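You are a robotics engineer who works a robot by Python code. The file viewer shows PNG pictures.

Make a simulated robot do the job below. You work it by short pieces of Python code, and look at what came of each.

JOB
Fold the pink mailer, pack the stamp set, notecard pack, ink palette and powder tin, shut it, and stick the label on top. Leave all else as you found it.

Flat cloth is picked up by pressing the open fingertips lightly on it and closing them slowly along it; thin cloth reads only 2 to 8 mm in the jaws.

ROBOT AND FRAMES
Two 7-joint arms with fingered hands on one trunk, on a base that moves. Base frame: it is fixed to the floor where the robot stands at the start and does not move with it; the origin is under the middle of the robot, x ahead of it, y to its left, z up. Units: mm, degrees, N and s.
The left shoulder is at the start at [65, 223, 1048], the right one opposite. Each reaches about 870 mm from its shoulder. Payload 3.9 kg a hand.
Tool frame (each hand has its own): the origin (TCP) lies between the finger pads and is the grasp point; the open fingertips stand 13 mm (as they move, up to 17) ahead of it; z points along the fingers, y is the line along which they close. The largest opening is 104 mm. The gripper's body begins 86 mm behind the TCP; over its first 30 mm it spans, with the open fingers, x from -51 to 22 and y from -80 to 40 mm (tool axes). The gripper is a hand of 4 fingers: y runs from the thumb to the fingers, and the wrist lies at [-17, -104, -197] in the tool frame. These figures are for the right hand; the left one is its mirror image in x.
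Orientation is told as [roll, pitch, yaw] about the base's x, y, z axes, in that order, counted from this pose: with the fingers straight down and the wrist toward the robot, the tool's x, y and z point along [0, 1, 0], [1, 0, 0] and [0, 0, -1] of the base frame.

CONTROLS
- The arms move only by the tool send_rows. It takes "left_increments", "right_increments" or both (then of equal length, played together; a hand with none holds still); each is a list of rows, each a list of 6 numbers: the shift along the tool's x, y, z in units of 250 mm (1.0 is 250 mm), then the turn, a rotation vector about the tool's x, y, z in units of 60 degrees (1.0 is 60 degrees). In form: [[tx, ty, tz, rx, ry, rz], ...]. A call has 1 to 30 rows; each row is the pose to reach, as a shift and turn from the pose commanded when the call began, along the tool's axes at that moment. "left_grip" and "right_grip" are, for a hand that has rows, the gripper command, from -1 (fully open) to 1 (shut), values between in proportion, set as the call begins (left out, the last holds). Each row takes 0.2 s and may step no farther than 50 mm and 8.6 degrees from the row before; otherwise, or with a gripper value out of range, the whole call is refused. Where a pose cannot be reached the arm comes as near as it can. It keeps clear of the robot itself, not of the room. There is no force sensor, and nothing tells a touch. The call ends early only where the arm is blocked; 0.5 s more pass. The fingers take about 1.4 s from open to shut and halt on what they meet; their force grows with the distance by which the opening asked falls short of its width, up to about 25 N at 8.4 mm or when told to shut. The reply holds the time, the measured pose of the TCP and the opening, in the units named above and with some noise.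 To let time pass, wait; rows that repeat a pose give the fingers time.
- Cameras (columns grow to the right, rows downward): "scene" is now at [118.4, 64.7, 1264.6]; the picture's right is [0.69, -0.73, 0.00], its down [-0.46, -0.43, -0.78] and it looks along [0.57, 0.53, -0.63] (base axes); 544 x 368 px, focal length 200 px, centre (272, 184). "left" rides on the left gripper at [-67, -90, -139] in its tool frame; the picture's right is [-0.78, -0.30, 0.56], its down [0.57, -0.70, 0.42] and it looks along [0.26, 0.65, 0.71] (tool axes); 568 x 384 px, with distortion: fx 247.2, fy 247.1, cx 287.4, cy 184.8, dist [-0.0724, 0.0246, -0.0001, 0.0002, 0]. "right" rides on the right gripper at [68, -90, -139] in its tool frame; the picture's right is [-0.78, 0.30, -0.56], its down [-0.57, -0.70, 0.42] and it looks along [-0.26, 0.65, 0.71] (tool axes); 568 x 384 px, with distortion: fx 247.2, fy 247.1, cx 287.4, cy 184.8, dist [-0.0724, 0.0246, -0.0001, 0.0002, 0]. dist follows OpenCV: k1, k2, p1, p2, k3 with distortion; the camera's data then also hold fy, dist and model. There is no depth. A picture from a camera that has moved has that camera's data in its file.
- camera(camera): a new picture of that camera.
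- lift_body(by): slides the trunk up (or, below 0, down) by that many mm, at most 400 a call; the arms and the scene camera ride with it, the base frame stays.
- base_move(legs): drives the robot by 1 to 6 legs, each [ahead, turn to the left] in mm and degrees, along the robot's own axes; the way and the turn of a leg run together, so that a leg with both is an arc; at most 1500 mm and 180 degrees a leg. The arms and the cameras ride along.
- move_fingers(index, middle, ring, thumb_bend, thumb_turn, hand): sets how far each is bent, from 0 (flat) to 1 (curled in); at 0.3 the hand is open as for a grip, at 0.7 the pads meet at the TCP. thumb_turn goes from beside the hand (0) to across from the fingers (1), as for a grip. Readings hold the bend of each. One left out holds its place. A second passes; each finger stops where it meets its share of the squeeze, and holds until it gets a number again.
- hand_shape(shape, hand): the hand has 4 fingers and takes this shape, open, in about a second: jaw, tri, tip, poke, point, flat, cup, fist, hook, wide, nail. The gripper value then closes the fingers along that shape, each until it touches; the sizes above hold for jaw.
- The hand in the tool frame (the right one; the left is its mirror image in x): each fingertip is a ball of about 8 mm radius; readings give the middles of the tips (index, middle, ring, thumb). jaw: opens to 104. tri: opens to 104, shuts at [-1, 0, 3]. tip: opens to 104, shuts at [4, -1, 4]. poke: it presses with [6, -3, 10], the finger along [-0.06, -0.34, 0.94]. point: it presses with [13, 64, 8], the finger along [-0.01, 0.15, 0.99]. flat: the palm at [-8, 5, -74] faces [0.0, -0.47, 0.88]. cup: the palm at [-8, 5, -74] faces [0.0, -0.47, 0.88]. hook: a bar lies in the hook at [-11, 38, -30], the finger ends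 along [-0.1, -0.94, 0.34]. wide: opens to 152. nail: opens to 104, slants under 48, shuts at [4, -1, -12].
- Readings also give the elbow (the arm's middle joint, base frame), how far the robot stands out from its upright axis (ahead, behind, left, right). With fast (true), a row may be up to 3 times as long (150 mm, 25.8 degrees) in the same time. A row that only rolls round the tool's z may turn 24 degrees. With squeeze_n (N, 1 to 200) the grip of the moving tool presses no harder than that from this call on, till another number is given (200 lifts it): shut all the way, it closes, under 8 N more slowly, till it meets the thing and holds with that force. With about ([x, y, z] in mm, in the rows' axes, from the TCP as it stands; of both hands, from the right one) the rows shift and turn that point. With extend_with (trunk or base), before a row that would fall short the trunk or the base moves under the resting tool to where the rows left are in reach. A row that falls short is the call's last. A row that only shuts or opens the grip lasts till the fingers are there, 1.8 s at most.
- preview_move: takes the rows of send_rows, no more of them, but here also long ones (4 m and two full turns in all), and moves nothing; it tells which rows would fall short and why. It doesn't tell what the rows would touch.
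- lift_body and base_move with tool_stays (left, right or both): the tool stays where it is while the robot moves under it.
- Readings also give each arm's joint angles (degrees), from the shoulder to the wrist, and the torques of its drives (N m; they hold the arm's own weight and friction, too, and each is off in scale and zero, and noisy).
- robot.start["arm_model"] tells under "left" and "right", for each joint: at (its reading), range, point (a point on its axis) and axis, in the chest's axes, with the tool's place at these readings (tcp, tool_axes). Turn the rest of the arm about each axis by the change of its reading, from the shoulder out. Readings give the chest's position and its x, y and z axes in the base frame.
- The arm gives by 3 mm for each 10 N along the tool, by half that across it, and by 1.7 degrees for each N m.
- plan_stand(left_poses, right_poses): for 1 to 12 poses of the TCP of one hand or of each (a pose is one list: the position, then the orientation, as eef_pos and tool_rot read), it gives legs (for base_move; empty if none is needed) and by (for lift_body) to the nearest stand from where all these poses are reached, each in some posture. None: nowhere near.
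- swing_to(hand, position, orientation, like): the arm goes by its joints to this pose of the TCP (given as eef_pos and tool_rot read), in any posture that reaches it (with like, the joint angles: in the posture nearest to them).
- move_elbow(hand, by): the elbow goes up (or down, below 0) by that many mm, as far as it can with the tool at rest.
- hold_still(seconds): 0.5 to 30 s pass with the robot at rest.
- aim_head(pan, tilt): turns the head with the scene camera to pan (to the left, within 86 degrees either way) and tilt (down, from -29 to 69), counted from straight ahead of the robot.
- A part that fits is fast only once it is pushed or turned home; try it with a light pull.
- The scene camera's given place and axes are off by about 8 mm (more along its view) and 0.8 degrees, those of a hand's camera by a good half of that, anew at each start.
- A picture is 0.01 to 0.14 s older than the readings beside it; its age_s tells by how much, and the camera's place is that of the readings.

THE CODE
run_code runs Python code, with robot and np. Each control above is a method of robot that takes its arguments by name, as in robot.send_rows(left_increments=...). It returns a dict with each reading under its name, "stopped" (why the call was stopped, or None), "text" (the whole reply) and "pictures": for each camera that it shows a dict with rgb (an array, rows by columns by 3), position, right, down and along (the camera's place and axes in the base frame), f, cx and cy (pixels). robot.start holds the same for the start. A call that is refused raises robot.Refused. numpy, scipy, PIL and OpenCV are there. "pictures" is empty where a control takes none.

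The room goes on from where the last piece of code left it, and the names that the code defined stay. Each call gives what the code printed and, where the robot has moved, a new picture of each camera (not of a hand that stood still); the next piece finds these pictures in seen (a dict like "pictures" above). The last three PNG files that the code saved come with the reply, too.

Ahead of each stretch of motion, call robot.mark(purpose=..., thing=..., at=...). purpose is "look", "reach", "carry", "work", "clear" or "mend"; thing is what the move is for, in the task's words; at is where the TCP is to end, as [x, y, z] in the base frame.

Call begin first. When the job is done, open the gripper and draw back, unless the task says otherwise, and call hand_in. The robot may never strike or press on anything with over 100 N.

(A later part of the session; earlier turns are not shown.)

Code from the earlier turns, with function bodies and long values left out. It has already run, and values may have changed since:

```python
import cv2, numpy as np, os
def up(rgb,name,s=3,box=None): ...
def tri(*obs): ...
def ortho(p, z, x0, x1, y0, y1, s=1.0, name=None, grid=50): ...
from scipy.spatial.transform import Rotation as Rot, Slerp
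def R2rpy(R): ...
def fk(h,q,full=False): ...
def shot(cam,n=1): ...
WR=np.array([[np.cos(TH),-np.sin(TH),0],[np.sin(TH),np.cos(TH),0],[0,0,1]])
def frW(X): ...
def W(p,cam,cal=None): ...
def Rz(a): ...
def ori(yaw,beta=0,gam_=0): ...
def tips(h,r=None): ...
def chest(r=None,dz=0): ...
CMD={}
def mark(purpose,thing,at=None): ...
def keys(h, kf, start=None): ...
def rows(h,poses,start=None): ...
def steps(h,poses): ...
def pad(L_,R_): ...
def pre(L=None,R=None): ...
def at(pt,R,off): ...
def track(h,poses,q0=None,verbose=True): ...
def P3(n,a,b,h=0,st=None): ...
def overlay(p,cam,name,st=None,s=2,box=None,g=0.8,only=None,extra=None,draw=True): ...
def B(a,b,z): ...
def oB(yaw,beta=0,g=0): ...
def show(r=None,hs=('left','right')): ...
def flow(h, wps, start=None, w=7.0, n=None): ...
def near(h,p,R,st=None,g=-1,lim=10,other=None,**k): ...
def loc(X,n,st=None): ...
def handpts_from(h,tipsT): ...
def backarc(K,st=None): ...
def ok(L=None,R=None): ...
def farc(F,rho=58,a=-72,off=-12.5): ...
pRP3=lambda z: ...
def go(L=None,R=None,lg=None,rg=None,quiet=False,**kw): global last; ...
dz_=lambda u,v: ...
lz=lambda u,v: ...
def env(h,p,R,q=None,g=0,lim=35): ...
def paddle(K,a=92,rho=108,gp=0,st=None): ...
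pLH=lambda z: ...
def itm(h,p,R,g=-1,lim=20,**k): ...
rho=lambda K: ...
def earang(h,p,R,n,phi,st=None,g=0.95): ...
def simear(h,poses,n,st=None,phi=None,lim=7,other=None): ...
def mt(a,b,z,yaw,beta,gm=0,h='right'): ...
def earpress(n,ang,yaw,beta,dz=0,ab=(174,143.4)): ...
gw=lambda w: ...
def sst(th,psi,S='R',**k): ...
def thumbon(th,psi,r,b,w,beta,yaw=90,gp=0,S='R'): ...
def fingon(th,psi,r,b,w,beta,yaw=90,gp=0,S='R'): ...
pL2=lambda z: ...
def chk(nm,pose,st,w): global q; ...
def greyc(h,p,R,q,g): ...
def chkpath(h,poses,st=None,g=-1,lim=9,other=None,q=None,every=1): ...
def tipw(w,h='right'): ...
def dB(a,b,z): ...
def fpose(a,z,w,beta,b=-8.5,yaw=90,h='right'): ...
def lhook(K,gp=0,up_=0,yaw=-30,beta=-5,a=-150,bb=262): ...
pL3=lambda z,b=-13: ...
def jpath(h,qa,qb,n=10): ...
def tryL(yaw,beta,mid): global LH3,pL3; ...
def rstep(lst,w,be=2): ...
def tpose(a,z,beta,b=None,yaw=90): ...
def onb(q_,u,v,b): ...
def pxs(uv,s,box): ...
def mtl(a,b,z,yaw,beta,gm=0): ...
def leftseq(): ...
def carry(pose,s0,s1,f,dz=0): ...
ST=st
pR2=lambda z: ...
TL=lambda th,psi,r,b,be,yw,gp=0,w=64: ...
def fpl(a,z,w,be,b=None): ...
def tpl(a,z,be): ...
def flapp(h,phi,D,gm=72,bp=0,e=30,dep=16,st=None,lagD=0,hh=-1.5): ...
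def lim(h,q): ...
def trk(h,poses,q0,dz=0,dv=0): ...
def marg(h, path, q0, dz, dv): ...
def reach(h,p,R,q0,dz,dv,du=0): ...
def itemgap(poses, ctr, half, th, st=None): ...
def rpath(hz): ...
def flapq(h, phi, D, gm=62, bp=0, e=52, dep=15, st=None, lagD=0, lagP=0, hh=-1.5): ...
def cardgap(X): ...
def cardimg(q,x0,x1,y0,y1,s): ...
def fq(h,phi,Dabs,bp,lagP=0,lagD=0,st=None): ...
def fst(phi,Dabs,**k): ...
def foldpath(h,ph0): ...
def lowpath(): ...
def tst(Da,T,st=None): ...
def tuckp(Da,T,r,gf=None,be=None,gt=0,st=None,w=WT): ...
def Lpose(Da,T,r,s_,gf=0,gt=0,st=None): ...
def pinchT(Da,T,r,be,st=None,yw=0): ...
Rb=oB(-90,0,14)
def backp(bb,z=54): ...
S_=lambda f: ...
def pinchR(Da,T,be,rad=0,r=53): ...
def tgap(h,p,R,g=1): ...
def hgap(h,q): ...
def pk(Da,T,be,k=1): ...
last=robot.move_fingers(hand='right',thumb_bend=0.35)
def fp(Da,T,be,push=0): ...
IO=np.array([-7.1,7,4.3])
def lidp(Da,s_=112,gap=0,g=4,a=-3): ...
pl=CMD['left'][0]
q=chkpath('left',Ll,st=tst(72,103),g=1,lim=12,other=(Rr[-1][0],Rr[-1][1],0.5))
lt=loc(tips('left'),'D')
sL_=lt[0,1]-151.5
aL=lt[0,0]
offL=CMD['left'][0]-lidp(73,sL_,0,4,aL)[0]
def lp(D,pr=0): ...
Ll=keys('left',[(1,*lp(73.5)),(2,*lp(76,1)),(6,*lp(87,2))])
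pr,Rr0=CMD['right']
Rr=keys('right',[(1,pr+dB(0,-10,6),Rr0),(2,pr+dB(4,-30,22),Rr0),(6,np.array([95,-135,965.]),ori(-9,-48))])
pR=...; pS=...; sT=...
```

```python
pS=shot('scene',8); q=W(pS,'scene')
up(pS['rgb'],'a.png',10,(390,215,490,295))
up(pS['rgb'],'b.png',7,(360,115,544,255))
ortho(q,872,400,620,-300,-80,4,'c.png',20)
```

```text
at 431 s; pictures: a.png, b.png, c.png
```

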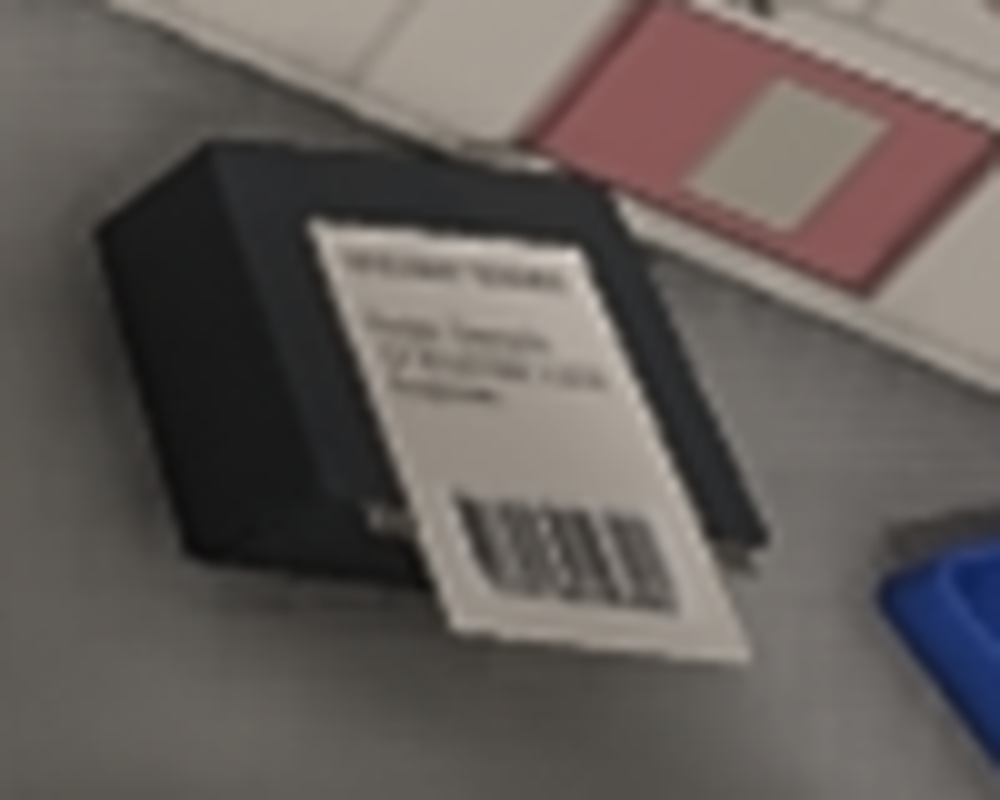

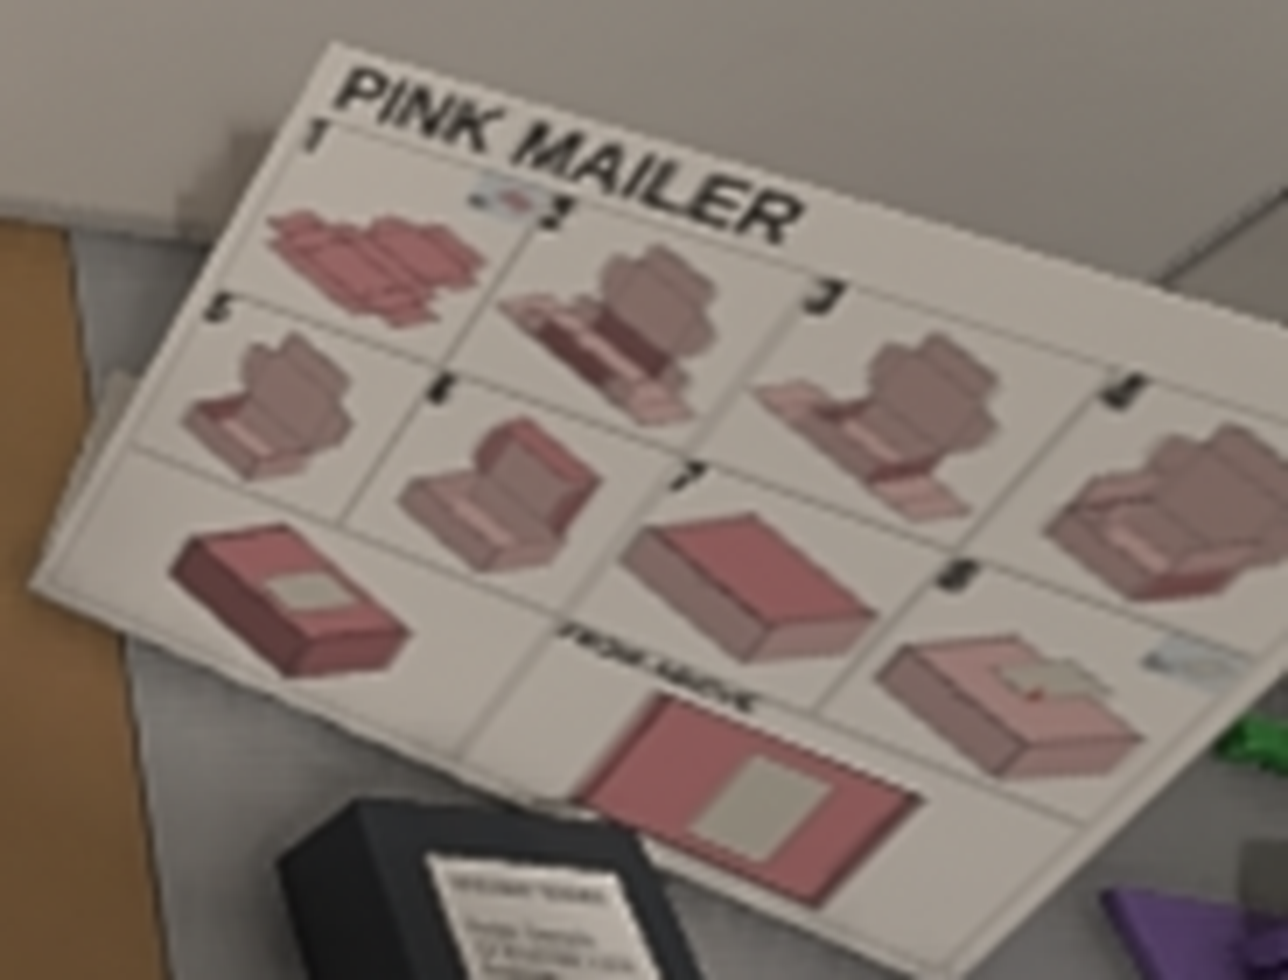

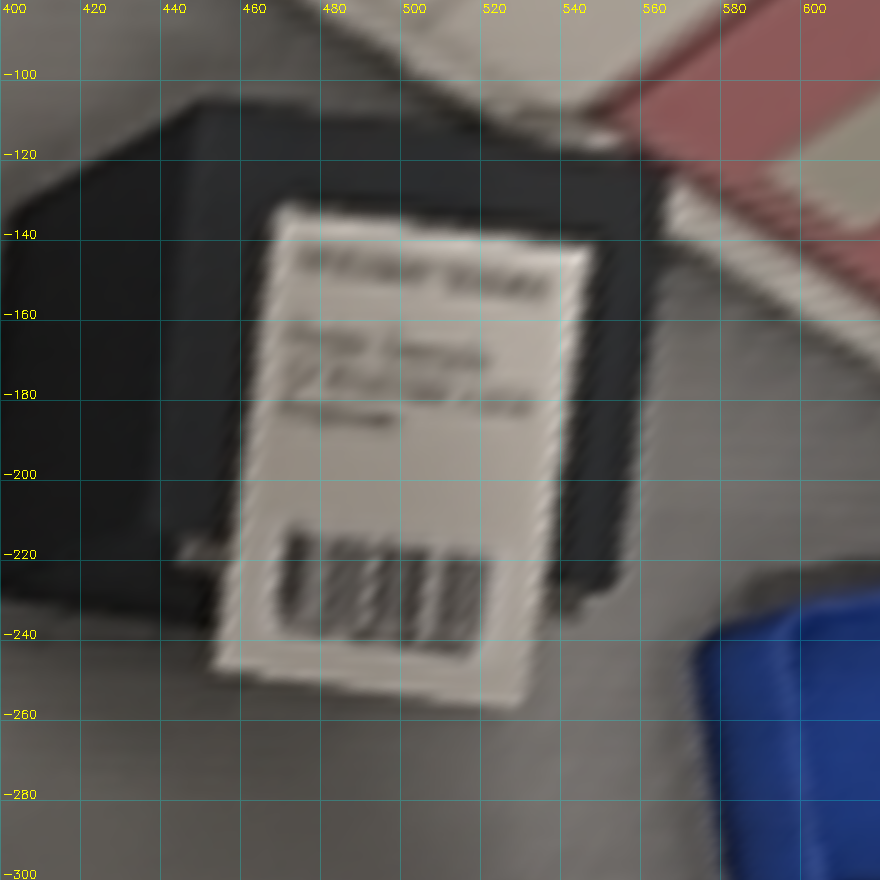

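```python
LY=-7.5; LF=np.array([491.5,-252.5,872.]); eL=Rz(LY)@np.array([0,1,0.]); eX=Rz(LY)@np.array([1,0,0.])
def hz(h,q):
    c,A=chest(); pp,RR,pts,axs=fk(h,q,True); w=A@pts[5]+c; ax=A@axs[5]; return w.round(),round(w[2]-76*abs(ax[2])-45*np.sqrt(1-ax[2]**2)),(A@pts[3]+c).round()
for be in(-50,-55,-60,-65):
    R=ori(LY,be); p=LF+eL*11-eX*8
    for q0 in([-55,15,14,108,-10,30,35],[-40,40,-30,110,-100,-30,120]):
        q=track('right',[(p,R)]*4,np.array(q0,float),verbose=False); print(be,q.round().astype(int).tolist(),hz('right',q),greyc('right',p,R,q,0),itm('right',p,R,g=0,lim=40))
```

```text
-50 [-57, 13, 14, 106, -12, 37, 35] (array([ 473., -459.,  918.]), 838, array([ 264., -677., 1087.])) grey:36 thM/white:38
-50 [-38, 92, -49, 101, -89, -82, 170] (array([ 455., -456.,  920.]), 867, array([ 518., -497., 1254.])) grey:36 thM/white:38
-55 [-55, 11, 15, 103, -10, 44, 33] (array([ 473., -462.,  899.]), 820, array([ 258., -669., 1075.])) grey:35 cam/white:32
-55 [-29, 90, -59, 98, -90, -89, 170] (array([ 454., -459.,  902.]), 849, array([ 518., -490., 1237.])) grey:35 cam/white:32
-60 [-52, 9, 15, 99, -9, 50, 31] (array([ 473., -463.,  880.]), 803, array([ 255., -660., 1065.])) grey:32 cam/white:16
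-60 [-22, 87, -67, 94, -90, -95, 170] (array([ 454., -461.,  883.]), 831, array([ 518., -484., 1219.])) grey:33 cam/white:16
-65 [-50, 9, 15, 95, -7, 56, 28] (array([ 473., -463.,  860.]), 785, array([ 254., -650., 1054.])) grey:12 cam/white:1
-65 [-18, 84, -72, 90, -90, -100, 170] (array([ 453., -461.,  865.]), 813, array([ 515., -479., 1202.])) grey:16 cam/white:1
at 431 s; pictures: none, as the robot has not moved
```

```python
BE=-52; RL=ori(LY,BE); PP=LF+eL*13; P0=PP-eL*50+[0,0,28]
qa=np.array(last['right_joint angles']); qb=track('right',[(P0,RL)]*4,np.array([-57,13,14,106,-12,37,35.]),verbose=False); print(qb.round())
jp=jpath('right',qa,qb,12)
for i,(p,R) in enumerate(jp):
    q=qa+(qb-qa)*(i+1)/12; print(i,p.round(),Rot.from_matrix(RL.T@R).as_rotvec(degrees=True).round(),q.round().astype(int).tolist(),hz('right',q),env('right',p,R,q),greyc('right',p,R,q,0))
```

```text
[-63.   8.  19. 108. -16.  46.  41.]
0 [  89. -112.  938.] [10.  0. -2.] [-8, 39, -66, 124, -72, -73, 91] (array([  82., -321., 1016.]), 933, array([ 393., -465., 1016.]))  
1 [ 92. -96. 914.] [16.  3. -4.] [-13, 36, -59, 123, -67, -62, 86] (array([  97., -297., 1011.]), 925, array([ 381., -488., 1012.]))  
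2 [102. -83. 891.] [20.  5. -5.] [-18, 33, -51, 121, -62, -52, 82] (array([ 119., -276., 1002.]), 914, array([ 369., -511., 1011.]))  
3 [120. -75. 871.] [23.  8. -5.] [-23, 31, -43, 120, -57, -41, 77] (array([ 149., -262.,  990.]), 901, array([ 356., -535., 1012.]))  
4 [146. -73. 853.] [24. 11. -5.] [-28, 28, -35, 118, -52, -30, 73] (array([ 186., -255.,  975.]), 887, array([ 343., -558., 1016.]))  
5 [180. -76. 839.] [25. 14. -3.] [-33, 25, -28, 117, -47, -19, 68] (array([ 227., -258.,  960.]), 872, array([ 329., -580., 1022.]))  
6 [222. -87. 831.] [23. 15. -2.] [-38, 22, -20, 115, -41, -8, 64] (array([ 272., -272.,  944.]), 858, array([ 315., -603., 1030.]))  
7 [ 270. -106.  827.] [20. 16.  0.] [-43, 19, -12, 114, -36, 2, 59] (array([ 318., -298.,  931.]), 846, array([ 300., -624., 1041.]))  
8 [ 324. -135.  831.] [16. 14.  2.] [-48, 17, -4, 112, -31, 13, 54] (array([ 364., -336.,  922.]), 838, array([ 285., -644., 1055.]))  
9 [ 381. -176.  843.] [11. 11.  2.] [-53, 14, 3, 111, -26, 24, 50] (array([ 407., -384.,  919.]), 836, array([ 269., -662., 1070.])) rng/disp:-0 grey:12
10 [ 436. -227.  866.] [6. 6. 2.] [-58, 11, 11, 109, -21, 35, 45] (array([ 444., -443.,  924.]), 841, array([ 253., -679., 1088.])) th/disp:-9 grey:32
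11 [ 487. -289.  900.] [-0.  0. -0.] [-63, 8, 19, 108, -16, 46, 41] (array([ 475., -509.,  939.]), 855, array([ 236., -694., 1107.])) idx/disp:34
at 431 s; pictures: none, as the robot has not moved
```

```python
def wpath(h,qa,qb,pos):
    # wrist joints go linearly; the first four follow the given positions
    c,A=chest(); q=np.array(qa,float); out=[]; qs=[]; n=len(pos)
    for i,p in enumerate(pos):
        q=q+(qb-q)/(n-i)
        for k in range(30):
            pp,RR,pts,axs=fk(h,q,True); e=A.T@(p-c)-pp
            if np.linalg.norm(e)<0.1: break
            J=np.cross(axs,pp-pts).T[:,:4]; q[:4]+=np.degrees(J.T@np.linalg.solve(J@J.T+100*np.eye(3),e))
        out.append((np.array(p),A@RR)); qs.append(q.copy())
    return out,qs
pr=CMD['right'][0]
pos=[k[0] for k in keys('right',[(5,[235,-150,958],None),(10,[385,-235,945],None),(15,P0+[0,-5,12],None)])]
qb=track('right',[(pos[-1],RL)]*4,qb,verbose=False)
Rr,qs=wpath('right',qa,qb,pos); Rr[-1]=(pos[-1],RL); q=qa.copy()
for i,(p,R) in enumerate(Rr):
    q=track('right',[(p,R)],q,verbose=False); print(i,p.round(),Rot.from_matrix(RL.T@R).as_rotvec(degrees=True).round(),q.round().astype(int).tolist(),qs[i].round().astype(int).tolist()[:4],hz('right',q)[1],env('right',p,R,q),greyc('right',p,R,q,0))
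print(steps('right',Rr))
```

```text
0 [ 122. -136.  964.] [10. -1.  1.] [-6, 49, -71, 133, -70, -81, 94] [-13, 46, -65, 132] 958  
1 [ 150. -138.  963.] [15. -0. -1.] [-8, 57, -68, 138, -65, -78, 95] [-23, 48, -56, 137] 970  
2 [ 178. -141.  961.] [18. -0. -2.] [-11, 66, -64, 142, -60, -75, 98] [-32, 49, -46, 140] 978  
3 [ 206. -145.  960.] [20. -0. -4.] [-45, 41, -33, 142, -63, -43, 77] [-41, 49, -36, 142] 984  
4 [ 235. -150.  958.] [22. -0. -4.] [-53, 36, -25, 142, -61, -33, 73] [-50, 46, -26, 143] 981  
5 [ 265. -160.  956.] [23. -0. -5.] [-56, 51, -17, 142, -61, -34, 89] [-57, 43, -17, 144] 982  
6 [ 297. -177.  954.] [24. -1. -5.] [-64, 70, -8, 142, -63, -41, 110] [-65, 38, -10, 144] 987  
7 [ 329. -197.  951.] [25. -2. -5.] [-58, 132, -25, 142, -56, -78, 156] [-71, 33, -3, 144] 1006  
8 [ 359. -218.  948.] [25. -2. -5.] [-49, 133, -38, 142, -61, -78, 160] [-75, 28, 3, 142] 1017  
9 [ 385. -235.  945.] [24. -2. -5.] [-47, 131, -45, 138, -67, -79, 164] [-77, 23, 8, 139] 1014  
10 [ 409. -249.  941.] [21. -1. -5.] [-45, 128, -50, 132, -73, -81, 168] [-77, 19, 11, 135] 1003  
11 [ 431. -261.  935.] [18. -1. -4.] [-36, 121, -61, 126, -80, -81, 170] [-75, 15, 15, 129] 986 th/disp:32 
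12 [ 451. -273.  928.] [13.  0. -3.] [-11, 114, -87, 120, -86, -85, 170] [-72, 11, 17, 123] 961 th/disp:33 
13 [ 470. -284.  920.] [ 7.  0. -2.] [-26, 107, -74, 113, -86, -92, 170] [-68, 8, 20, 116] 932  
14 [ 487. -294.  912.] [0. 0. 0.] [-45, 98, -52, 106, -89, -95, 170] [-63, 5, 22, 109] 899  
(np.float64(37.8), np.float64(7.2))
at 431 s; pictures: none, as the robot has not moved
```

```python
pos=[k[0] for k in keys('right',[(4,[195,-100,935],None),(8,[335,-130,932],None),(12,[445,-240,938],None),(15,P0+[0,-5,12],None)])]
Rr,qs=wpath('right',qa,qb,pos); Rr[-1]=(pos[-1],RL); q=qa.copy()
for i,(p,R) in enumerate(Rr):
    q=track('right',[(p,R)],q,verbose=False); print(i,p.round(),Rot.from_matrix(RL.T@R).as_rotvec(degrees=True).round(),q.round().astype(int).tolist(),qs[i].round().astype(int).tolist()[:4],hz('right',q)[1],env('right',p,R,q),greyc('right',p,R,q,0),near('right',p,R,st=tst(90,90),g=0,lim=30))
print(steps('right',Rr))
```

```text
0 [ 116. -120.  954.] [ 9. -2. -0.] [-4, 47, -71, 129, -70, -81, 94] [-10, 44, -65, 128] 944   
1 [ 140. -109.  945.] [12. -2. -2.] [-4, 52, -67, 131, -64, -77, 94] [-17, 44, -56, 130] 945   
2 [ 167. -102.  938.] [15. -1. -3.] [-5, 58, -63, 133, -59, -73, 96] [-24, 44, -47, 131] 947   
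3 [ 195. -100.  935.] [17. -1. -4.] [-7, 66, -60, 135, -55, -69, 100] [-30, 43, -38, 133] 950   
4 [ 228. -102.  934.] [18. -0. -4.] [-11, 74, -55, 136, -54, -65, 106] [-38, 41, -29, 134] 953   
5 [ 264. -109.  933.] [19. -0. -5.] [-15, 84, -51, 136, -54, -61, 115] [-44, 39, -20, 134] 955   
6 [ 301. -119.  932.] [19. -1. -5.] [-20, 95, -47, 136, -56, -59, 127] [-50, 35, -12, 134] 957   
7 [ 335. -130.  932.] [19. -1. -5.] [-24, 104, -45, 134, -60, -60, 139] [-54, 31, -5, 133] 961   
8 [ 366. -150.  933.] [18. -1. -5.] [-28, 112, -47, 132, -65, -64, 151] [-59, 27, 1, 132] 968   
9 [ 396. -180.  935.] [18. -1. -5.] [-30, 118, -51, 130, -70, -69, 160] [-64, 23, 7, 132] 977   
10 [ 423. -213.  937.] [17. -1. -4.] [-32, 121, -56, 128, -75, -76, 167] [-68, 18, 12, 130] 982 th/disp:26  
11 [ 445. -240.  938.] [14. -2. -4.] [-20, 119, -73, 124, -81, -80, 170] [-69, 14, 16, 127] 978 th/disp:25  
12 [ 462. -261.  934.] [10. -1. -3.] [0, 114, -97, 119, -86, -85, 170] [-69, 10, 19, 122] 960 th/disp:26  
13 [ 476. -279.  925.] [ 6. -0. -2.] [-23, 108, -76, 113, -85, -93, 170] [-66, 7, 21, 116] 932 th/disp:32  
14 [ 487. -294.  912.] [0. 0. 0.] [-45, 98, -52, 106, -89, -95, 170] [-63, 5, 22, 109] 899   
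(np.float64(42.9), np.float64(6.0))
at 431 s; pictures: none, as the robot has not moved
```

```python
def nulls(h,p,R,q0,n=40,st=6):
    c,A=chest(); out=[]
    for sg in(1,-1):
        q=np.array(q0,float); prev=None; o=[]
        for k in range(n):
            pp,RR,pts,axs=fk(h,q,True); J=np.vstack([np.cross(axs,pp-pts).T,200*axs.T]); v=np.linalg.svd(J)[2][-1]
            v=v*sg*np.sign(v[1]) if prev is None else v*np.sign(v@prev); prev=v; q=q+v*st
            for _ in range(4):
                pp,RR,pts,axs=fk(h,q,True); J=np.vstack([np.cross(axs,pp-pts).T,200*axs.T]); e=np.r_[A.T@(p-c)-pp,200*Rot.from_matrix(A.T@R@RR.T).as_rotvec()]; q=q+np.degrees(np.linalg.pinv(J)@e)
            o.append(q.copy())
        out=o[::-1]+out if sg==-1 else o
    return out
for q in nulls('right',PP,ori(LY,-55),[-29,90,-59,98,-90,-89,170],n=24,st=10)[::3]: print(q.round().astype(int).tolist(),hz('right',q)[1:])
pos=[k[0] for k in keys('right',[(4,[200,-110,955],None),(8,[335,-150,950],None),(12,[445,-245,942],None),(15,P0+[0,-5,12],None)])]
Rr=[(p,ori(-9+1.5*i/14,-48-7*i/14)) for i,p in enumerate(pos)]+flow('right',[(PP,ori(LY,-55),15)],start=(pos[-1],ori(LY,-55)))
r=pre(R=Rr); print({k:v for k,v in r.items() if k not in('text','pictures')})
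```

```text
[-47, -3, 43, 112, -228, -50, 256] (814, array([ 211., -635., 1041.]))
[-54, 9, 34, 109, -208, -44, 243] (811, array([ 261., -668., 1076.]))
[-58, 21, 27, 105, -187, -42, 227] (813, array([ 311., -681., 1108.]))
[-60, 33, 20, 100, -166, -44, 212] (820, array([ 359., -678., 1139.]))
[-61, 46, 10, 97, -146, -50, 199] (832, array([ 407., -661., 1170.]))
[-61, 60, -2, 94, -127, -60, 188] (844, array([ 452., -626., 1199.]))
[-56, 74, -17, 93, -111, -71, 182] (852, array([ 488., -576., 1222.]))
[-44, 84, -37, 93, -99, -81, 179] (853, array([ 510., -526., 1234.]))
[-23, 91, -67, 94, -90, -90, 178] (852, array([ 521., -477., 1239.]))
[-4, 92, -89, 94, -85, -96, 179] (852, array([ 523., -448., 1239.]))
[14, 91, -112, 94, -80, -101, 179] (853, array([ 523., -419., 1236.]))
[31, 88, -134, 94, -74, -107, 181] (853, array([ 520., -385., 1231.]))
[45, 79, -155, 94, -64, -115, 184] (849, array([ 509., -340., 1219.]))
[53, 68, -172, 95, -48, -125, 191] (840, array([ 485., -290., 1198.]))
[55, 55, -185, 97, -29, -133, 203] (828, array([ 450., -249., 1170.]))
[56, 42, -194, 101, -9, -138, 217] (818, array([ 409., -223., 1141.]))
steps {'right': (np.float64(39.8), np.float64(0.5))} 20
right hand would fall short: row 13, 14, 15, 16, 17, 18, 19, 20 (row 13: joint 7 at its end (1 is at the shoulder); short by 6.0 mm and 0.0 degrees; another posture of the arm reaches the last pose; with extend_with the robot looks for a place from which the rows are in reach)
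right fingertips at the last pose, as now bent (base frame): [[1258.0, 435.0, 878.0], [1278.0, 436.0, 878.0], [1296.0, 442.0, 881.0], [1285.0, 404.0, 828.0]]
{'stopped': None, 'right hand would fall short': 'row 13, 14, 15, 16, 17, 18, 19, 20 (row 13: joint 7 at its end (1 is at the shoulder); short by 6.0 mm and 0.0 degrees; another posture of the arm reaches the last pose; with extend_with the robot looks for a place from which the rows are in reach)', 'right fingertips at the last pose, as now bent (base frame)': [[1258.0, 435.0, 878.0], [1278.0, 436.0, 878.0], [1296.0, 442.0, 881.0], [1285.0, 404.0, 828.0]]}
at 434 s; pictures: scene
```

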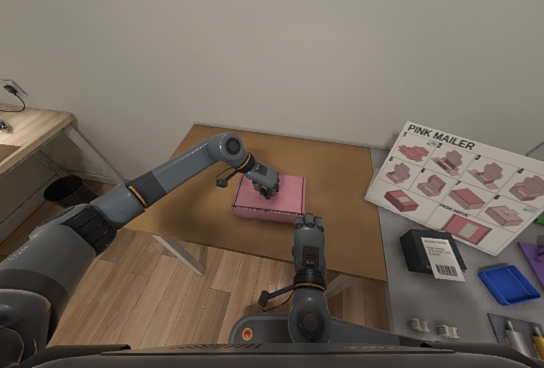

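```python
RL=ori(LY,-54)
def pv(R=None,L=None):
    d,n=pad(L,R); r=robot.preview_move(**{h+'_increments':rows(h,v) for h,v in d.items()}); return r['text'].split('\n')[0][:110]
cands=[]
for E in([480,-300,960],[470,-300,1010]):
    E=np.array(E,float); q0=track('right',[(E,RL)]*4,qb,verbose=False)
    for q in nulls('right',E,RL,q0,n=16,st=10)[::3]:
        if q[0]<-65 or q[1]<0 or q[5]<0: continue
        jp=jpath('right',qa,q,14); P=np.array([k[0] for k in jp])
        ang=max(np.degrees(Rot.from_matrix(RL.T@k[1]).magnitude()) for k in jp)
        fin=flow('right',[(P0,RL,25),(PP,RL,18)],start=jp[-1])
        print(E,q.round().astype(int).tolist(),'minz',P[:,2].min().round(),'maxv',P[:,1].max().round(),'ang',round(ang),[env('right',*k,lim=15) for k in jp if env('right',*k,lim=15)][:1],pv(R=jp+fin))
```

```text
at 434 s; pictures: none, as the robot has not moved
```

```python
print(qb.round())
for E in([480,-300,960],[470,-300,1010]):
    E=np.array(E,float); q0=track('right',[(E,RL)]*4,np.array([-57,13,14,106,-12,37,35.]),verbose=False); print(q0.round())
    for q in nulls('right',E,RL,q0,n=24,st=10)[::3]: print('  ',q.round().astype(int).tolist(),hz('right',q)[2])
```

```text
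[-63.   5.  22. 109. -22.  47.  46.]
[-62.  -5.  31. 114. -34.  51.  59.]
   [45, 12, 159, 112, -137, 144, 67] [ 287. -233. 1045.]
   [38, 0, 149, 111, -119, 133, 78] [ 239. -267. 1014.]
   [27, -12, 136, 110, -104, 120, 85] [ 191. -320.  990.]
   [13, -21, 119, 110, -92, 106, 87] [ 154. -384.  980.]
   [-3, -26, 100, 111, -82, 94, 86] [ 133. -449.  984.]
   [-20, -26, 80, 111, -73, 82, 83] [ 126. -512.  997.]
   [-37, -23, 61, 112, -63, 71, 79] [ 130. -574. 1020.]
   [-51, -15, 44, 113, -50, 61, 71] [ 149. -632. 1053.]
   [-65, -1, 27, 115, -28, 49, 54] [ 192. -692. 1108.]
   [-72, 10, 19, 118, -9, 44, 39] [ 233. -718. 1152.]
   [-78, 22, 13, 122, 11, 43, 23] [ 278. -729. 1196.]
   [-83, 35, 9, 125, 32, 47, 7] [ 331. -723. 1242.]
   [-88, 51, 7, 127, 50, 56, -6] [ 391. -693. 1288.]
   [-93, 70, 5, 128, 66, 70, -15] [ 450. -632. 1325.]
   [-97, 90, 2, 129, 79, 86, -20] [ 494. -546. 1342.]
   [-100, 110, -1, 129, 91, 104, -21] [ 511. -450. 1334.]
[-62. -11.  38. 122. -43.  53.  71.]
   [50, 17, 160, 122, -139, 150, 71] [ 305. -214. 1069.]
   [44, 6, 152, 120, -120, 140, 84] [ 260. -241. 1033.]
   [34, -7, 140, 119, -105, 126, 92] [ 208. -290. 1001.]
   [20, -18, 125, 119, -93, 112, 95] [ 164. -356.  984.]
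   [3, -25, 108, 120, -84, 98, 95] [ 135. -425.  983.]
   [-14, -28, 89, 120, -76, 86, 92] [ 120. -490.  994.]
   [-32, -26, 70, 121, -68, 75, 88] [ 118. -554. 1016.]
   [-48, -20, 52, 121, -57, 64, 82] [ 128. -616. 1048.]
   [-65, -8, 34, 123, -38, 50, 67] [ 162. -684. 1107.]
   [-74, 3, 25, 126, -20, 44, 52] [ 198. -718. 1155.]
   [-81, 14, 19, 129, 0, 41, 35] [ 237. -735. 1203.]
   [-88, 26, 15, 132, 21, 42, 18] [ 283. -738. 1251.]
   [-94, 40, 14, 135, 40, 48, 3] [ 336. -721. 1302.]
   [-102, 56, 15, 136, 57, 60, -9] [ 397. -677. 1350.]
   [-112, 74, 19, 137, 70, 75, -16] [ 450. -605. 1383.]
   [-127, 89, 29, 136, 79, 89, -19] [ 482. -529. 1393.]
at 434 s; pictures: none, as the robot has not moved
```

```python
def minJ7(p,R,dz=0,du=0,dv=0):
    p=np.array(p,float)-[du,dv,dz]; c,A=chest(); q=np.array([-29,90,-59,98,-90,-89,170.])
    for _ in range(25):
        pp,RR,pts,axs=fk('right',q,True); J=np.vstack([np.cross(axs,pp-pts).T,200*axs.T]); e=np.r_[A.T@(p-c)-pp,200*Rot.from_matrix(A.T@R@RR.T).as_rotvec()]; dq=np.degrees(np.linalg.pinv(J)@e); q=q+dq*min(1,10/np.abs(dq).max())
    qs=nulls('right',p,R,q,n=10,st=10); qs=[x for x in qs if x[5]>-112]; q=min(qs,key=lambda x:x[6]); return q.round().astype(int).tolist()
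for dz in(-150,-75,0,100):
    for yw,g_ in((-7.5,0),(-25,0),(10,0),(-7.5,12),(-7.5,-12)):
        R=ori(yw,-55,g_); print(dz,yw,g_,minJ7(PP,R,dz),minJ7(PP-eL*40+[0,0,20],R,dz)[6],minJ7(PP+eL*15+[0,0,80],R,dz)[6])
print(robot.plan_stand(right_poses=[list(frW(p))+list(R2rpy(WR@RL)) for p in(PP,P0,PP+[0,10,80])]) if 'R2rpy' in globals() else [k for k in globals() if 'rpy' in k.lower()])
```

```text
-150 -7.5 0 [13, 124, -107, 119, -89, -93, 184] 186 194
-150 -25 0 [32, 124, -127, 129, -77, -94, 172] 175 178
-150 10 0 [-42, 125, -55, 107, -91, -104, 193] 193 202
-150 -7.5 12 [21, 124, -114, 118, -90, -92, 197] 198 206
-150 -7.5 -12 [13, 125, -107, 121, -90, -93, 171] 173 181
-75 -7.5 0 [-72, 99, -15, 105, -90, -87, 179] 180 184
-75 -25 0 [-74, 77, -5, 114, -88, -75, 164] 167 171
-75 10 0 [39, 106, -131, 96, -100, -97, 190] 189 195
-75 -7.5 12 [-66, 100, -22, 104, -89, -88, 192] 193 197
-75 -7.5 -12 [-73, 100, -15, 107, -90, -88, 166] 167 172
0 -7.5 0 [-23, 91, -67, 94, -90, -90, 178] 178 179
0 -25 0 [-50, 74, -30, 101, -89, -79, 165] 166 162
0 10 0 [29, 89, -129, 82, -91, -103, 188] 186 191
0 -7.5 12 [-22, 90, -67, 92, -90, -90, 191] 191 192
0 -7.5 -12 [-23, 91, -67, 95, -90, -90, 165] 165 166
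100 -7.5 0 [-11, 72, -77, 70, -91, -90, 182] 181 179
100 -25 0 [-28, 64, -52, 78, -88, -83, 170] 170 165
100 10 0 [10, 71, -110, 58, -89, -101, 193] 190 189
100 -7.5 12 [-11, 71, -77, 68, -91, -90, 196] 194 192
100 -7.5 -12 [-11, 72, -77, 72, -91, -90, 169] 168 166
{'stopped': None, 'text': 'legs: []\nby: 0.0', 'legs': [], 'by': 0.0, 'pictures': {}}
at 436 s; pictures: scene
```

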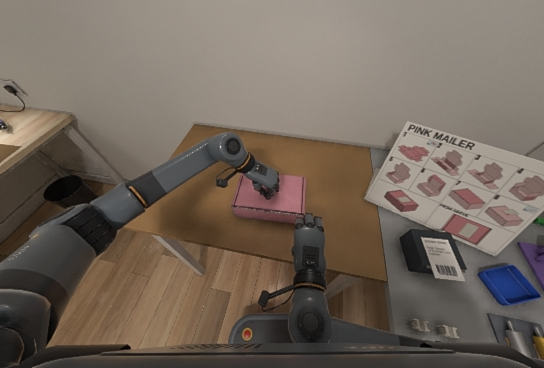

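```python
HY=-28; BE=-56; RL=ori(HY,BE); eH=Rz(HY)@np.array([0,1,0.]); PP=LF+eL*13; P0=PP-eH*48+[0,0,8]
Rr=keys('right',[(4,[205,-135,950],ori(-14,-48)),(8,[325,-200,925],ori(-22,-50)),(12,[425,-275,897],ori(-27,-54)),(15,P0,RL)])
q=qa.copy()
for i,(p,R) in enumerate(Rr+[(PP,RL),(PP+eL*12+[0,0,70],RL)]):
    q=track('right',[(p,R)],q,verbose=False); print(i,p.round(),q.round().astype(int).tolist(),hz('right',q)[1:],env('right',p,R,q),greyc('right',p,R,q,0),itm('right',p,R,g=0,lim=30),near('right',p,R,st=tst(90,90),g=0,lim=30))
print(pv(R=Rr+flow('right',[(PP,RL,12),(PP+eL*12+[0,0,70],RL,15)],start=Rr[-1])))
pl,Rl=CMD['left']; Ll=keys('left',[(3,pl+dB(0,-0.3,-8.5),Rl)])
ok(L=Ll,R=Rr)
```

```text
0 [ 122. -135.  962.] [-5, 47, -72, 128, -78, -84, 99] (933, array([ 426., -453., 1039.]))    
1 [ 149. -135.  959.] [-7, 52, -70, 129, -77, -83, 102] (928, array([ 443., -461., 1057.]))    
2 [ 177. -135.  955.] [-9, 57, -68, 130, -76, -82, 106] (923, array([ 459., -467., 1077.]))    
3 [ 205. -135.  950.] [-11, 62, -65, 130, -75, -82, 111] (917, array([ 474., -473., 1098.]))    
4 [ 235. -142.  945.] [-14, 66, -63, 130, -76, -83, 116] (909, array([ 485., -480., 1119.]))    
5 [ 266. -159.  938.] [-18, 71, -62, 130, -77, -85, 122] (900, array([ 496., -490., 1144.]))    
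6 [ 296. -180.  932.] [-22, 76, -61, 129, -78, -87, 129] (893, array([ 503., -497., 1168.]))    
7 [ 325. -200.  925.] [-26, 79, -60, 127, -78, -90, 134] (886, array([ 508., -502., 1187.]))    
8 [ 352. -221.  918.] [-29, 82, -60, 124, -79, -93, 141] (878, array([ 511., -506., 1203.]))    
9 [ 379. -244.  911.] [-32, 84, -60, 121, -80, -96, 147] (870, array([ 512., -509., 1215.]))    
10 [ 404. -264.  904.] [-34, 85, -60, 118, -80, -98, 152] (863, array([ 512., -513., 1221.])) th/disp:30   
11 [ 425. -275.  897.] [-35, 85, -60, 114, -80, -99, 155] (856, array([ 511., -515., 1222.])) th/disp:22   
12 [ 443. -279.  891.] [-35, 85, -59, 111, -79, -99, 159] (850, array([ 511., -516., 1223.])) th/disp:22   
13 [ 458. -281.  885.] [-36, 84, -59, 108, -79, -99, 161] (844, array([ 511., -517., 1222.])) idx/disp:21  thP/white:27 
14 [ 471. -282.  880.] [-36, 84, -59, 106, -79, -99, 163] (838, array([ 510., -518., 1219.])) idx/disp:16 grey:42 thP/white:22 
15 [ 493. -240.  872.] [-31, 84, -56, 102, -76, -93, 164] (831, array([ 512., -507., 1214.])) th/disp:-9 grey:34 wrist/white:28 
16 [ 495. -228.  942.] [-37, 99, -53, 116, -69, -97, 165] (902, array([ 520., -474., 1285.])) th/disp:22   
every row is in reach
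steps {'left': (np.float64(2.8), np.float64(0.0)), 'right': (np.float64(37.8), np.float64(2.1))} 15
every row is in reach
left fingertips at the last pose, as now bent (base frame): [[720.0, 453.0, 877.0], [715.0, 471.0, 878.0], [711.0, 489.0, 883.0], [711.0, 459.0, 880.0]]
right fingertips at the last pose, as now bent (base frame): [[1258.0, 390.0, 886.0], [1277.0, 385.0, 887.0], [1296.0, 384.0, 889.0], [1272.0, 353.0, 836.0]]
at 438 s; pictures: scene
```

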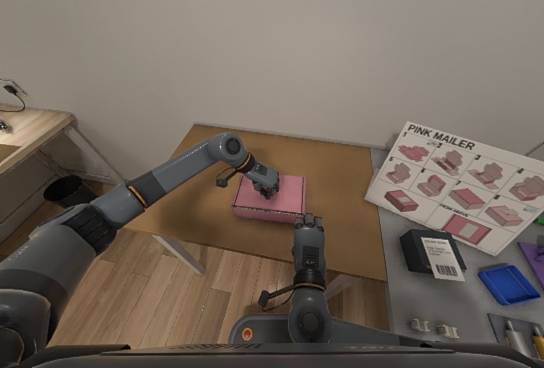

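```python
mark('reach','label',PP)
go(L=Ll,R=Rr,rg=gw(44),quiet=True); show(); print(last['right_fingertips'],last['left_fingertips'])
pR=shot('right',4); pS=shot('scene',4); pL=shot('left',2)
LC=np.array([(469,-133,872),(547,-143,872),(531,-257,872),(453,-248,872.)])
overlay(pR,'right','b.png',s=2,draw=False,extra=list(LC)+[PP],g=0.7)
overlay(pL,'left','c.png',st=tst(90,90),s=2,only=['D','F'],g=0.7)
up(pS['rgb'],'a.png',6,(360,200,520,330))
print(loc(tips('left'),'B'))
```

```text
t 441.3 stopped: None
  left [  0.8  20.6 885. ] err [ 1.3 -0.1  3.6] [-0.  -0.1 -0.1] w 0.1 q [42, 37, -49, 77, -91, 65, 109] F [-0.7  0.1 -5.8]
  right [ 470.8 -279.3  881.8] err [0.1 2.7 1.8] [-0.2  0.1 -0.1] w 43.8 q [-29, 86, -67, 106, -76, -101, 164] F [ 0.2  0.  -1.9]
[[9.0, 29.7, 4.0], [-11.2, 28.8, 4.4], [-32.1, 29.9, -0.3], [-0.3, -31.2, 2.9]] [[-7.4, 4.2, 4.7], [10.7, 4.1, 3.9], [30.1, 5.4, 0.8], [1.9, -2.0, 1.7]]
[[ -3.9 -36.2  76.8]
 [ -4.  -18.2  78.9]
 [ -2.7   0.9  83.3]
 [-10.1 -27.1  80.4]]
at 442 s; pictures: scene, right, left, b.png, c.png, a.png
```

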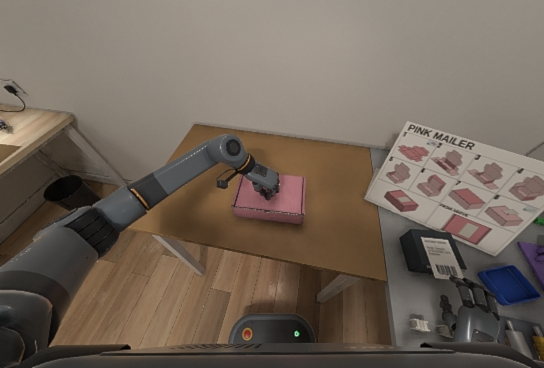

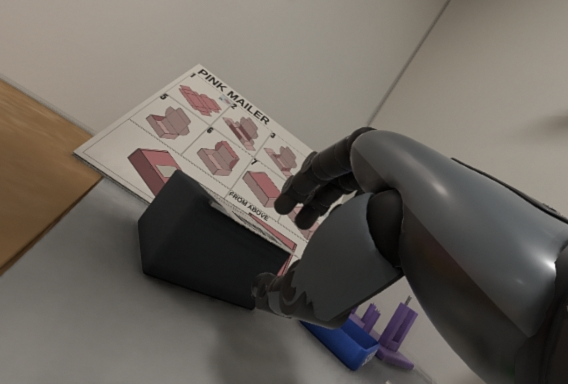

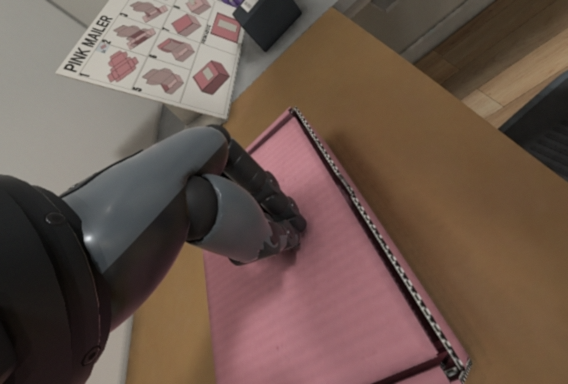

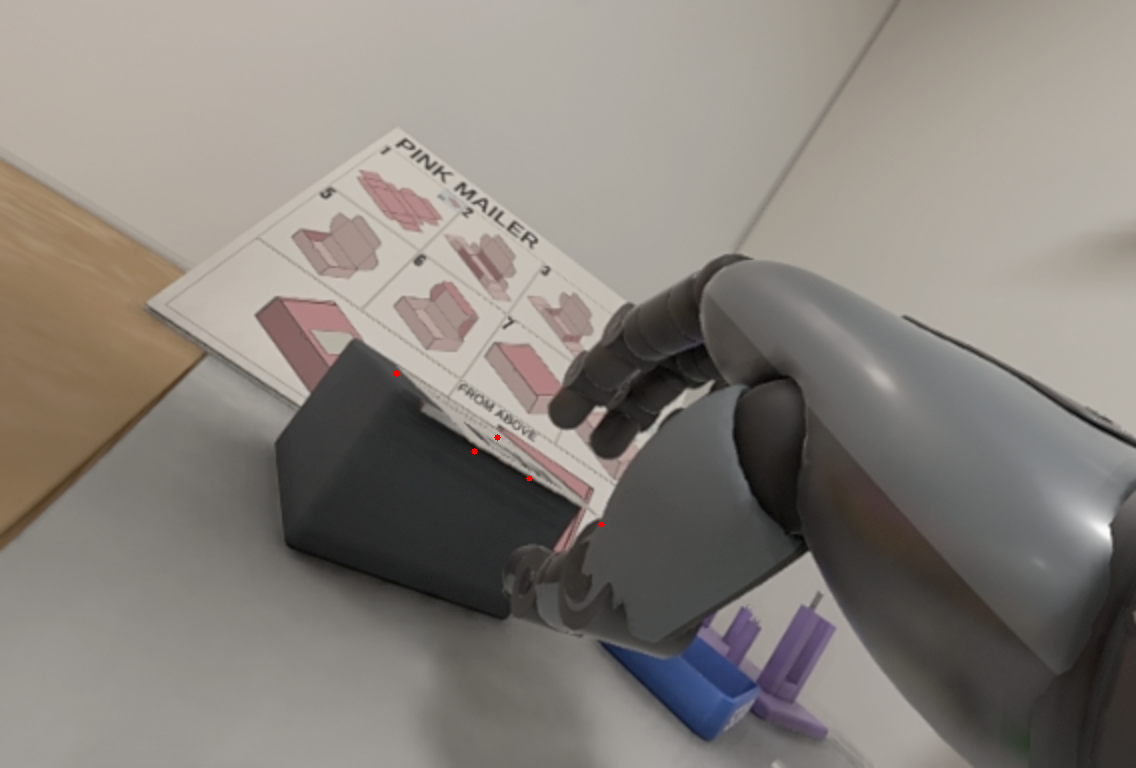

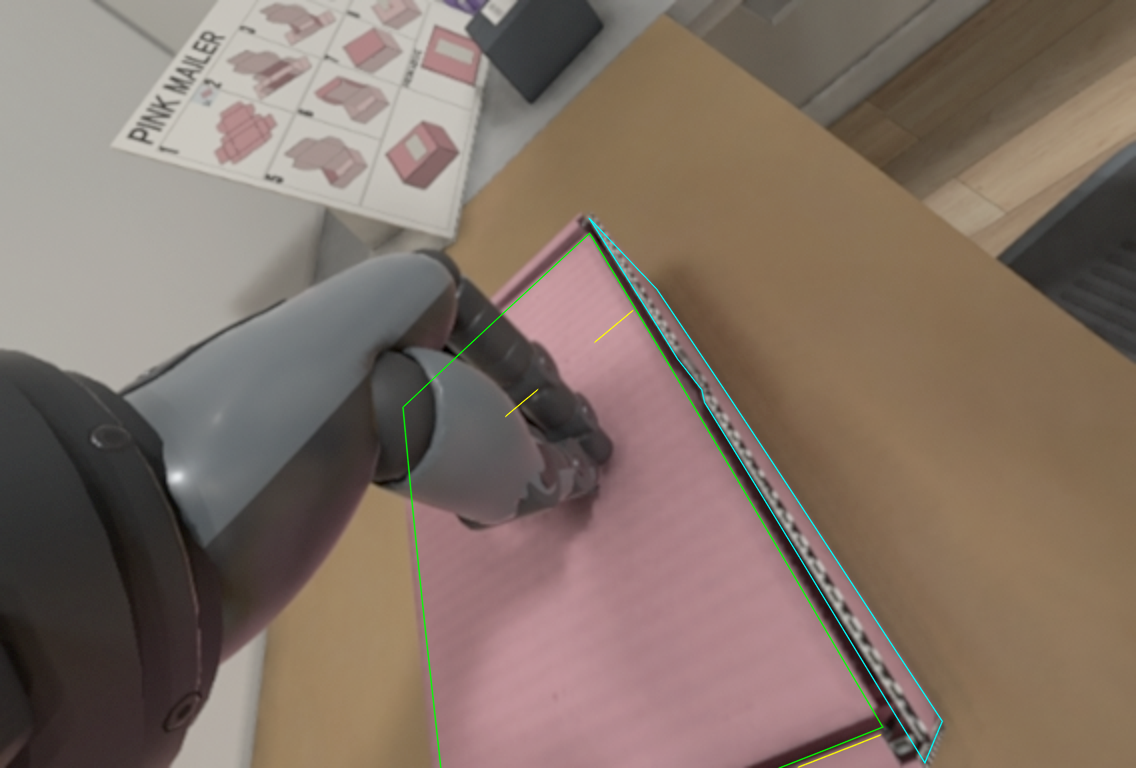

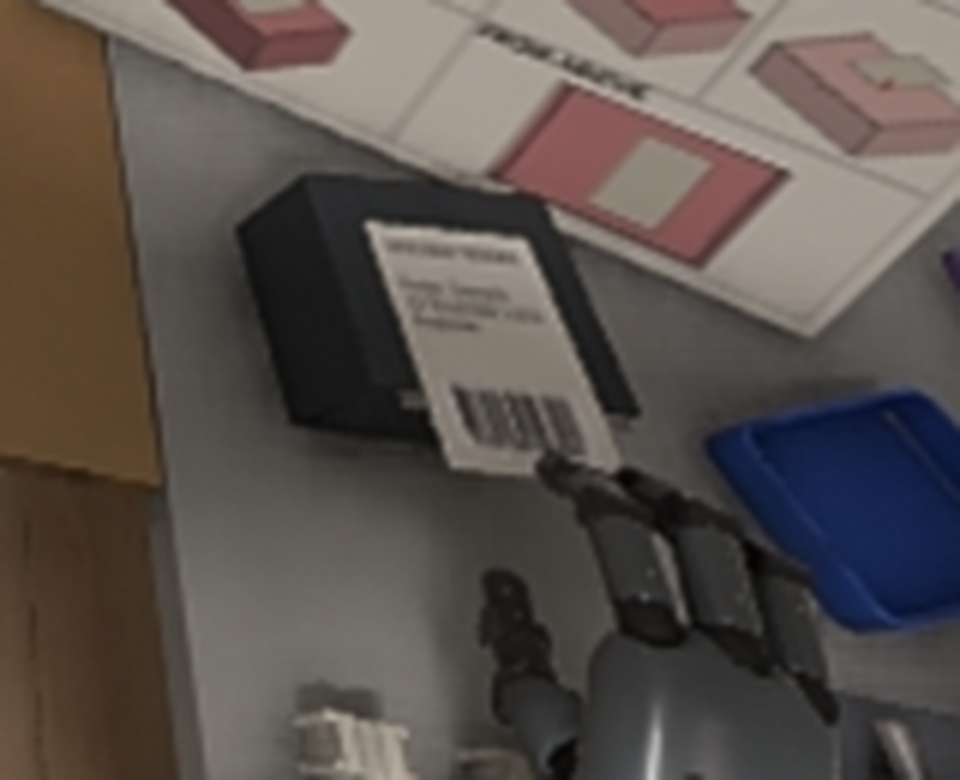

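```python
overlay(pR,'right','b.png',s=8,box=(170,160,320,280),draw=False,extra=list(LC)+[PP],g=0.6)
overlay(pR,'right','c.png',s=8,box=(170,160,320,280),draw=False,g=0.8)
print(W(pR,'right')['position'])
```

```text
[ 338.73 -389.88  892.51]
at 442 s; pictures: b.png, c.png
```

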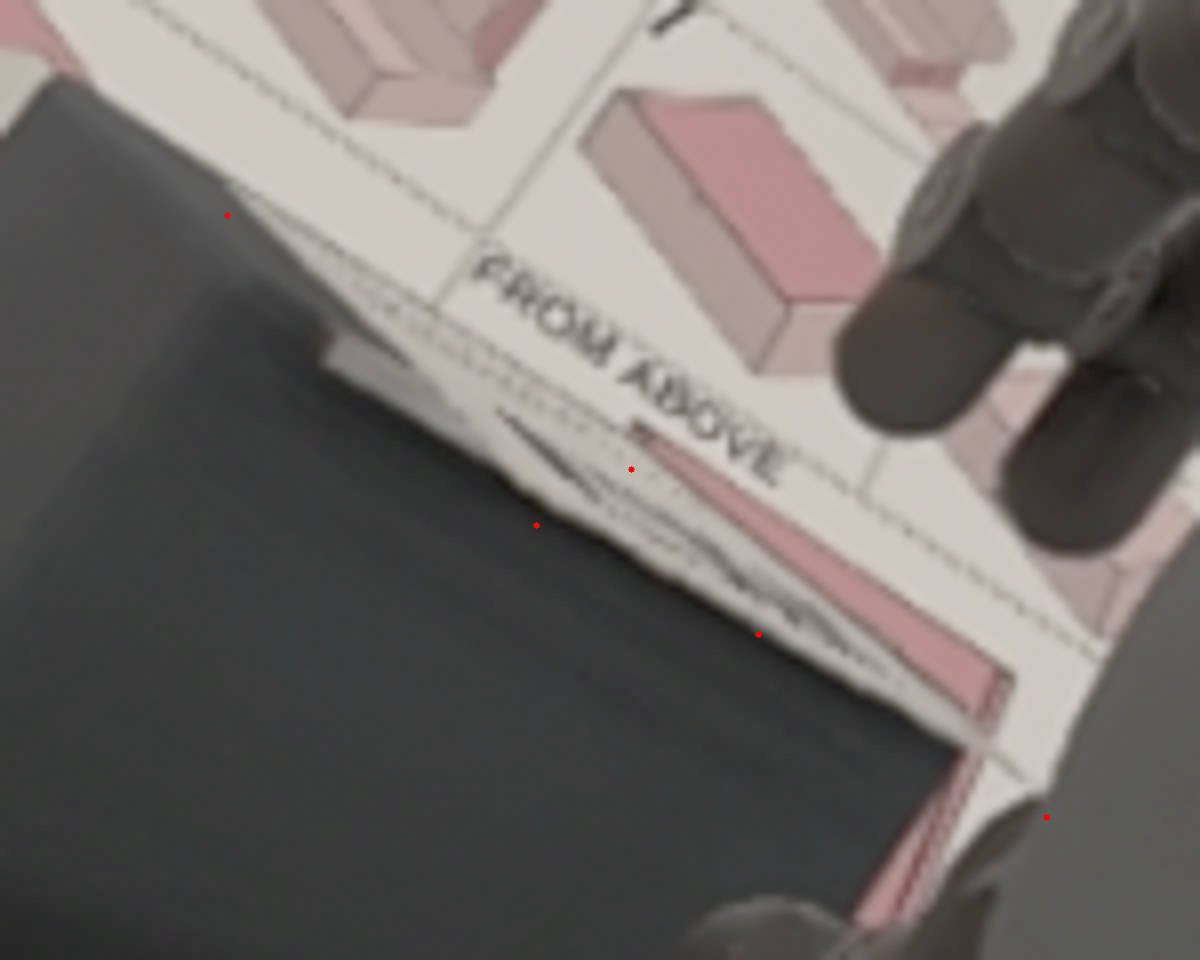

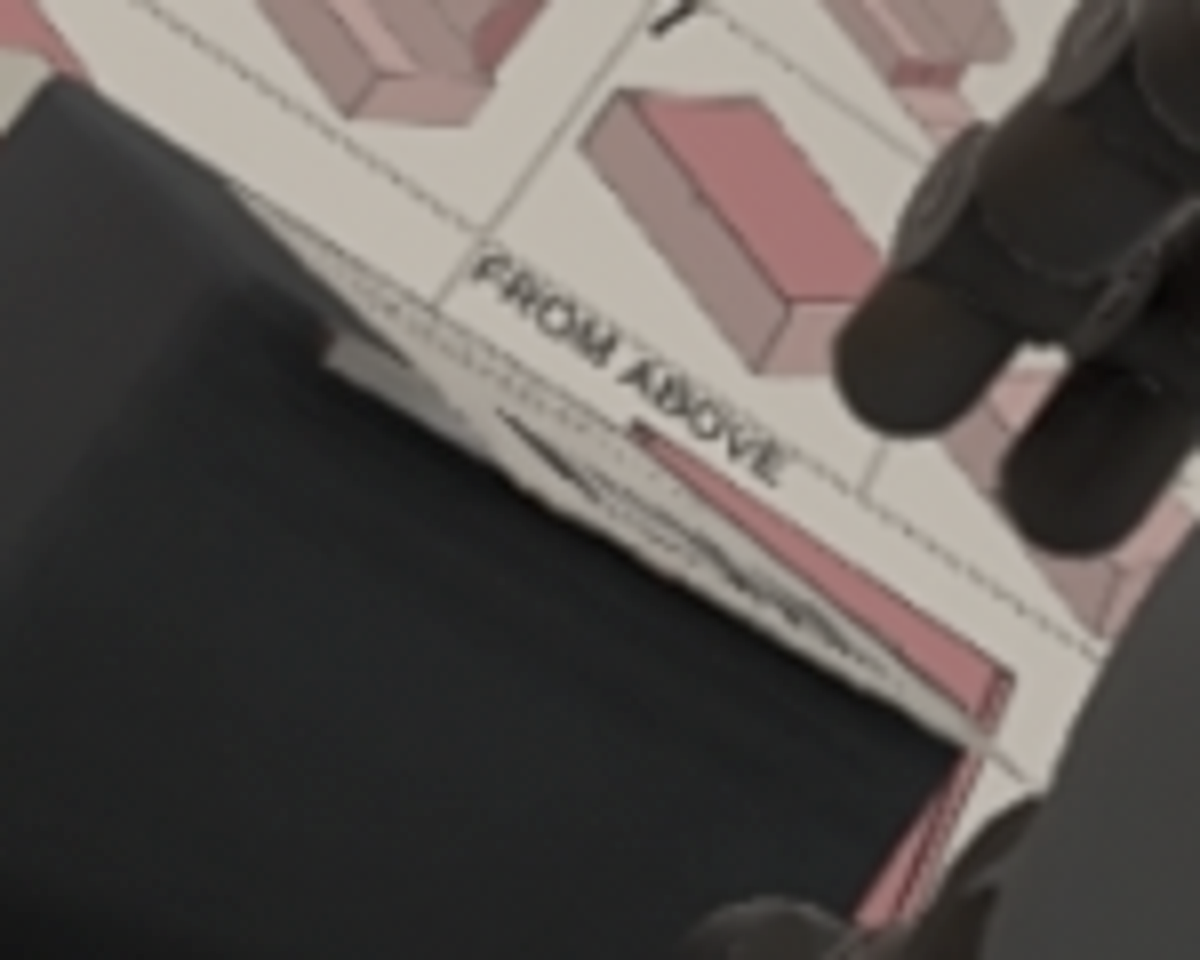

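```python
qS=W(pS,'scene'); qR=W(pR,'right'); bS=(360,200); bR=(170,160)
for n,a,b in[('BL',(366,221),(228,182)),('FL',(449,468),(525,488)),('FR',(629,487),(1030,783)),('barL',(401,405),(323,365)),('dispBL',(304,177),(58,75))]:
    print(n,tri((qS,*pxs(a,6,bS)),(qR,*pxs(b,8,bR))))
print(tips('right').round(1))
overlay(pS,'scene','a.png',s=8,box=(400,240,500,330),draw=False,extra=list(tips('right')))
overlay(pR,'right','b.png',s=5,box=(200,160,360,330),draw=False,extra=list(tips('right')),g=0.6)
```

```text
BL (array([ 466.7, -132.9,  876.1]), [0.5, 0.5])
FL (array([ 450.1, -247.9,  874.6]), [0.4, 0.4])
FR (array([ 526. , -257.1,  874.7]), [0.8, 0.8])
barL (array([ 443.3, -220. ,  871.9]), [0.9, 0.9])
dispBL (array([ 448. , -107.8,  874.1]), [0.0, 0.0])
[[ 472.3 -257.4  904.1]
 [ 490.  -267.1  903.1]
 [ 506.9 -279.8  906.7]
 [ 463.9 -292.8  854.4]]
at 442 s; pictures: a.png, b.png
```

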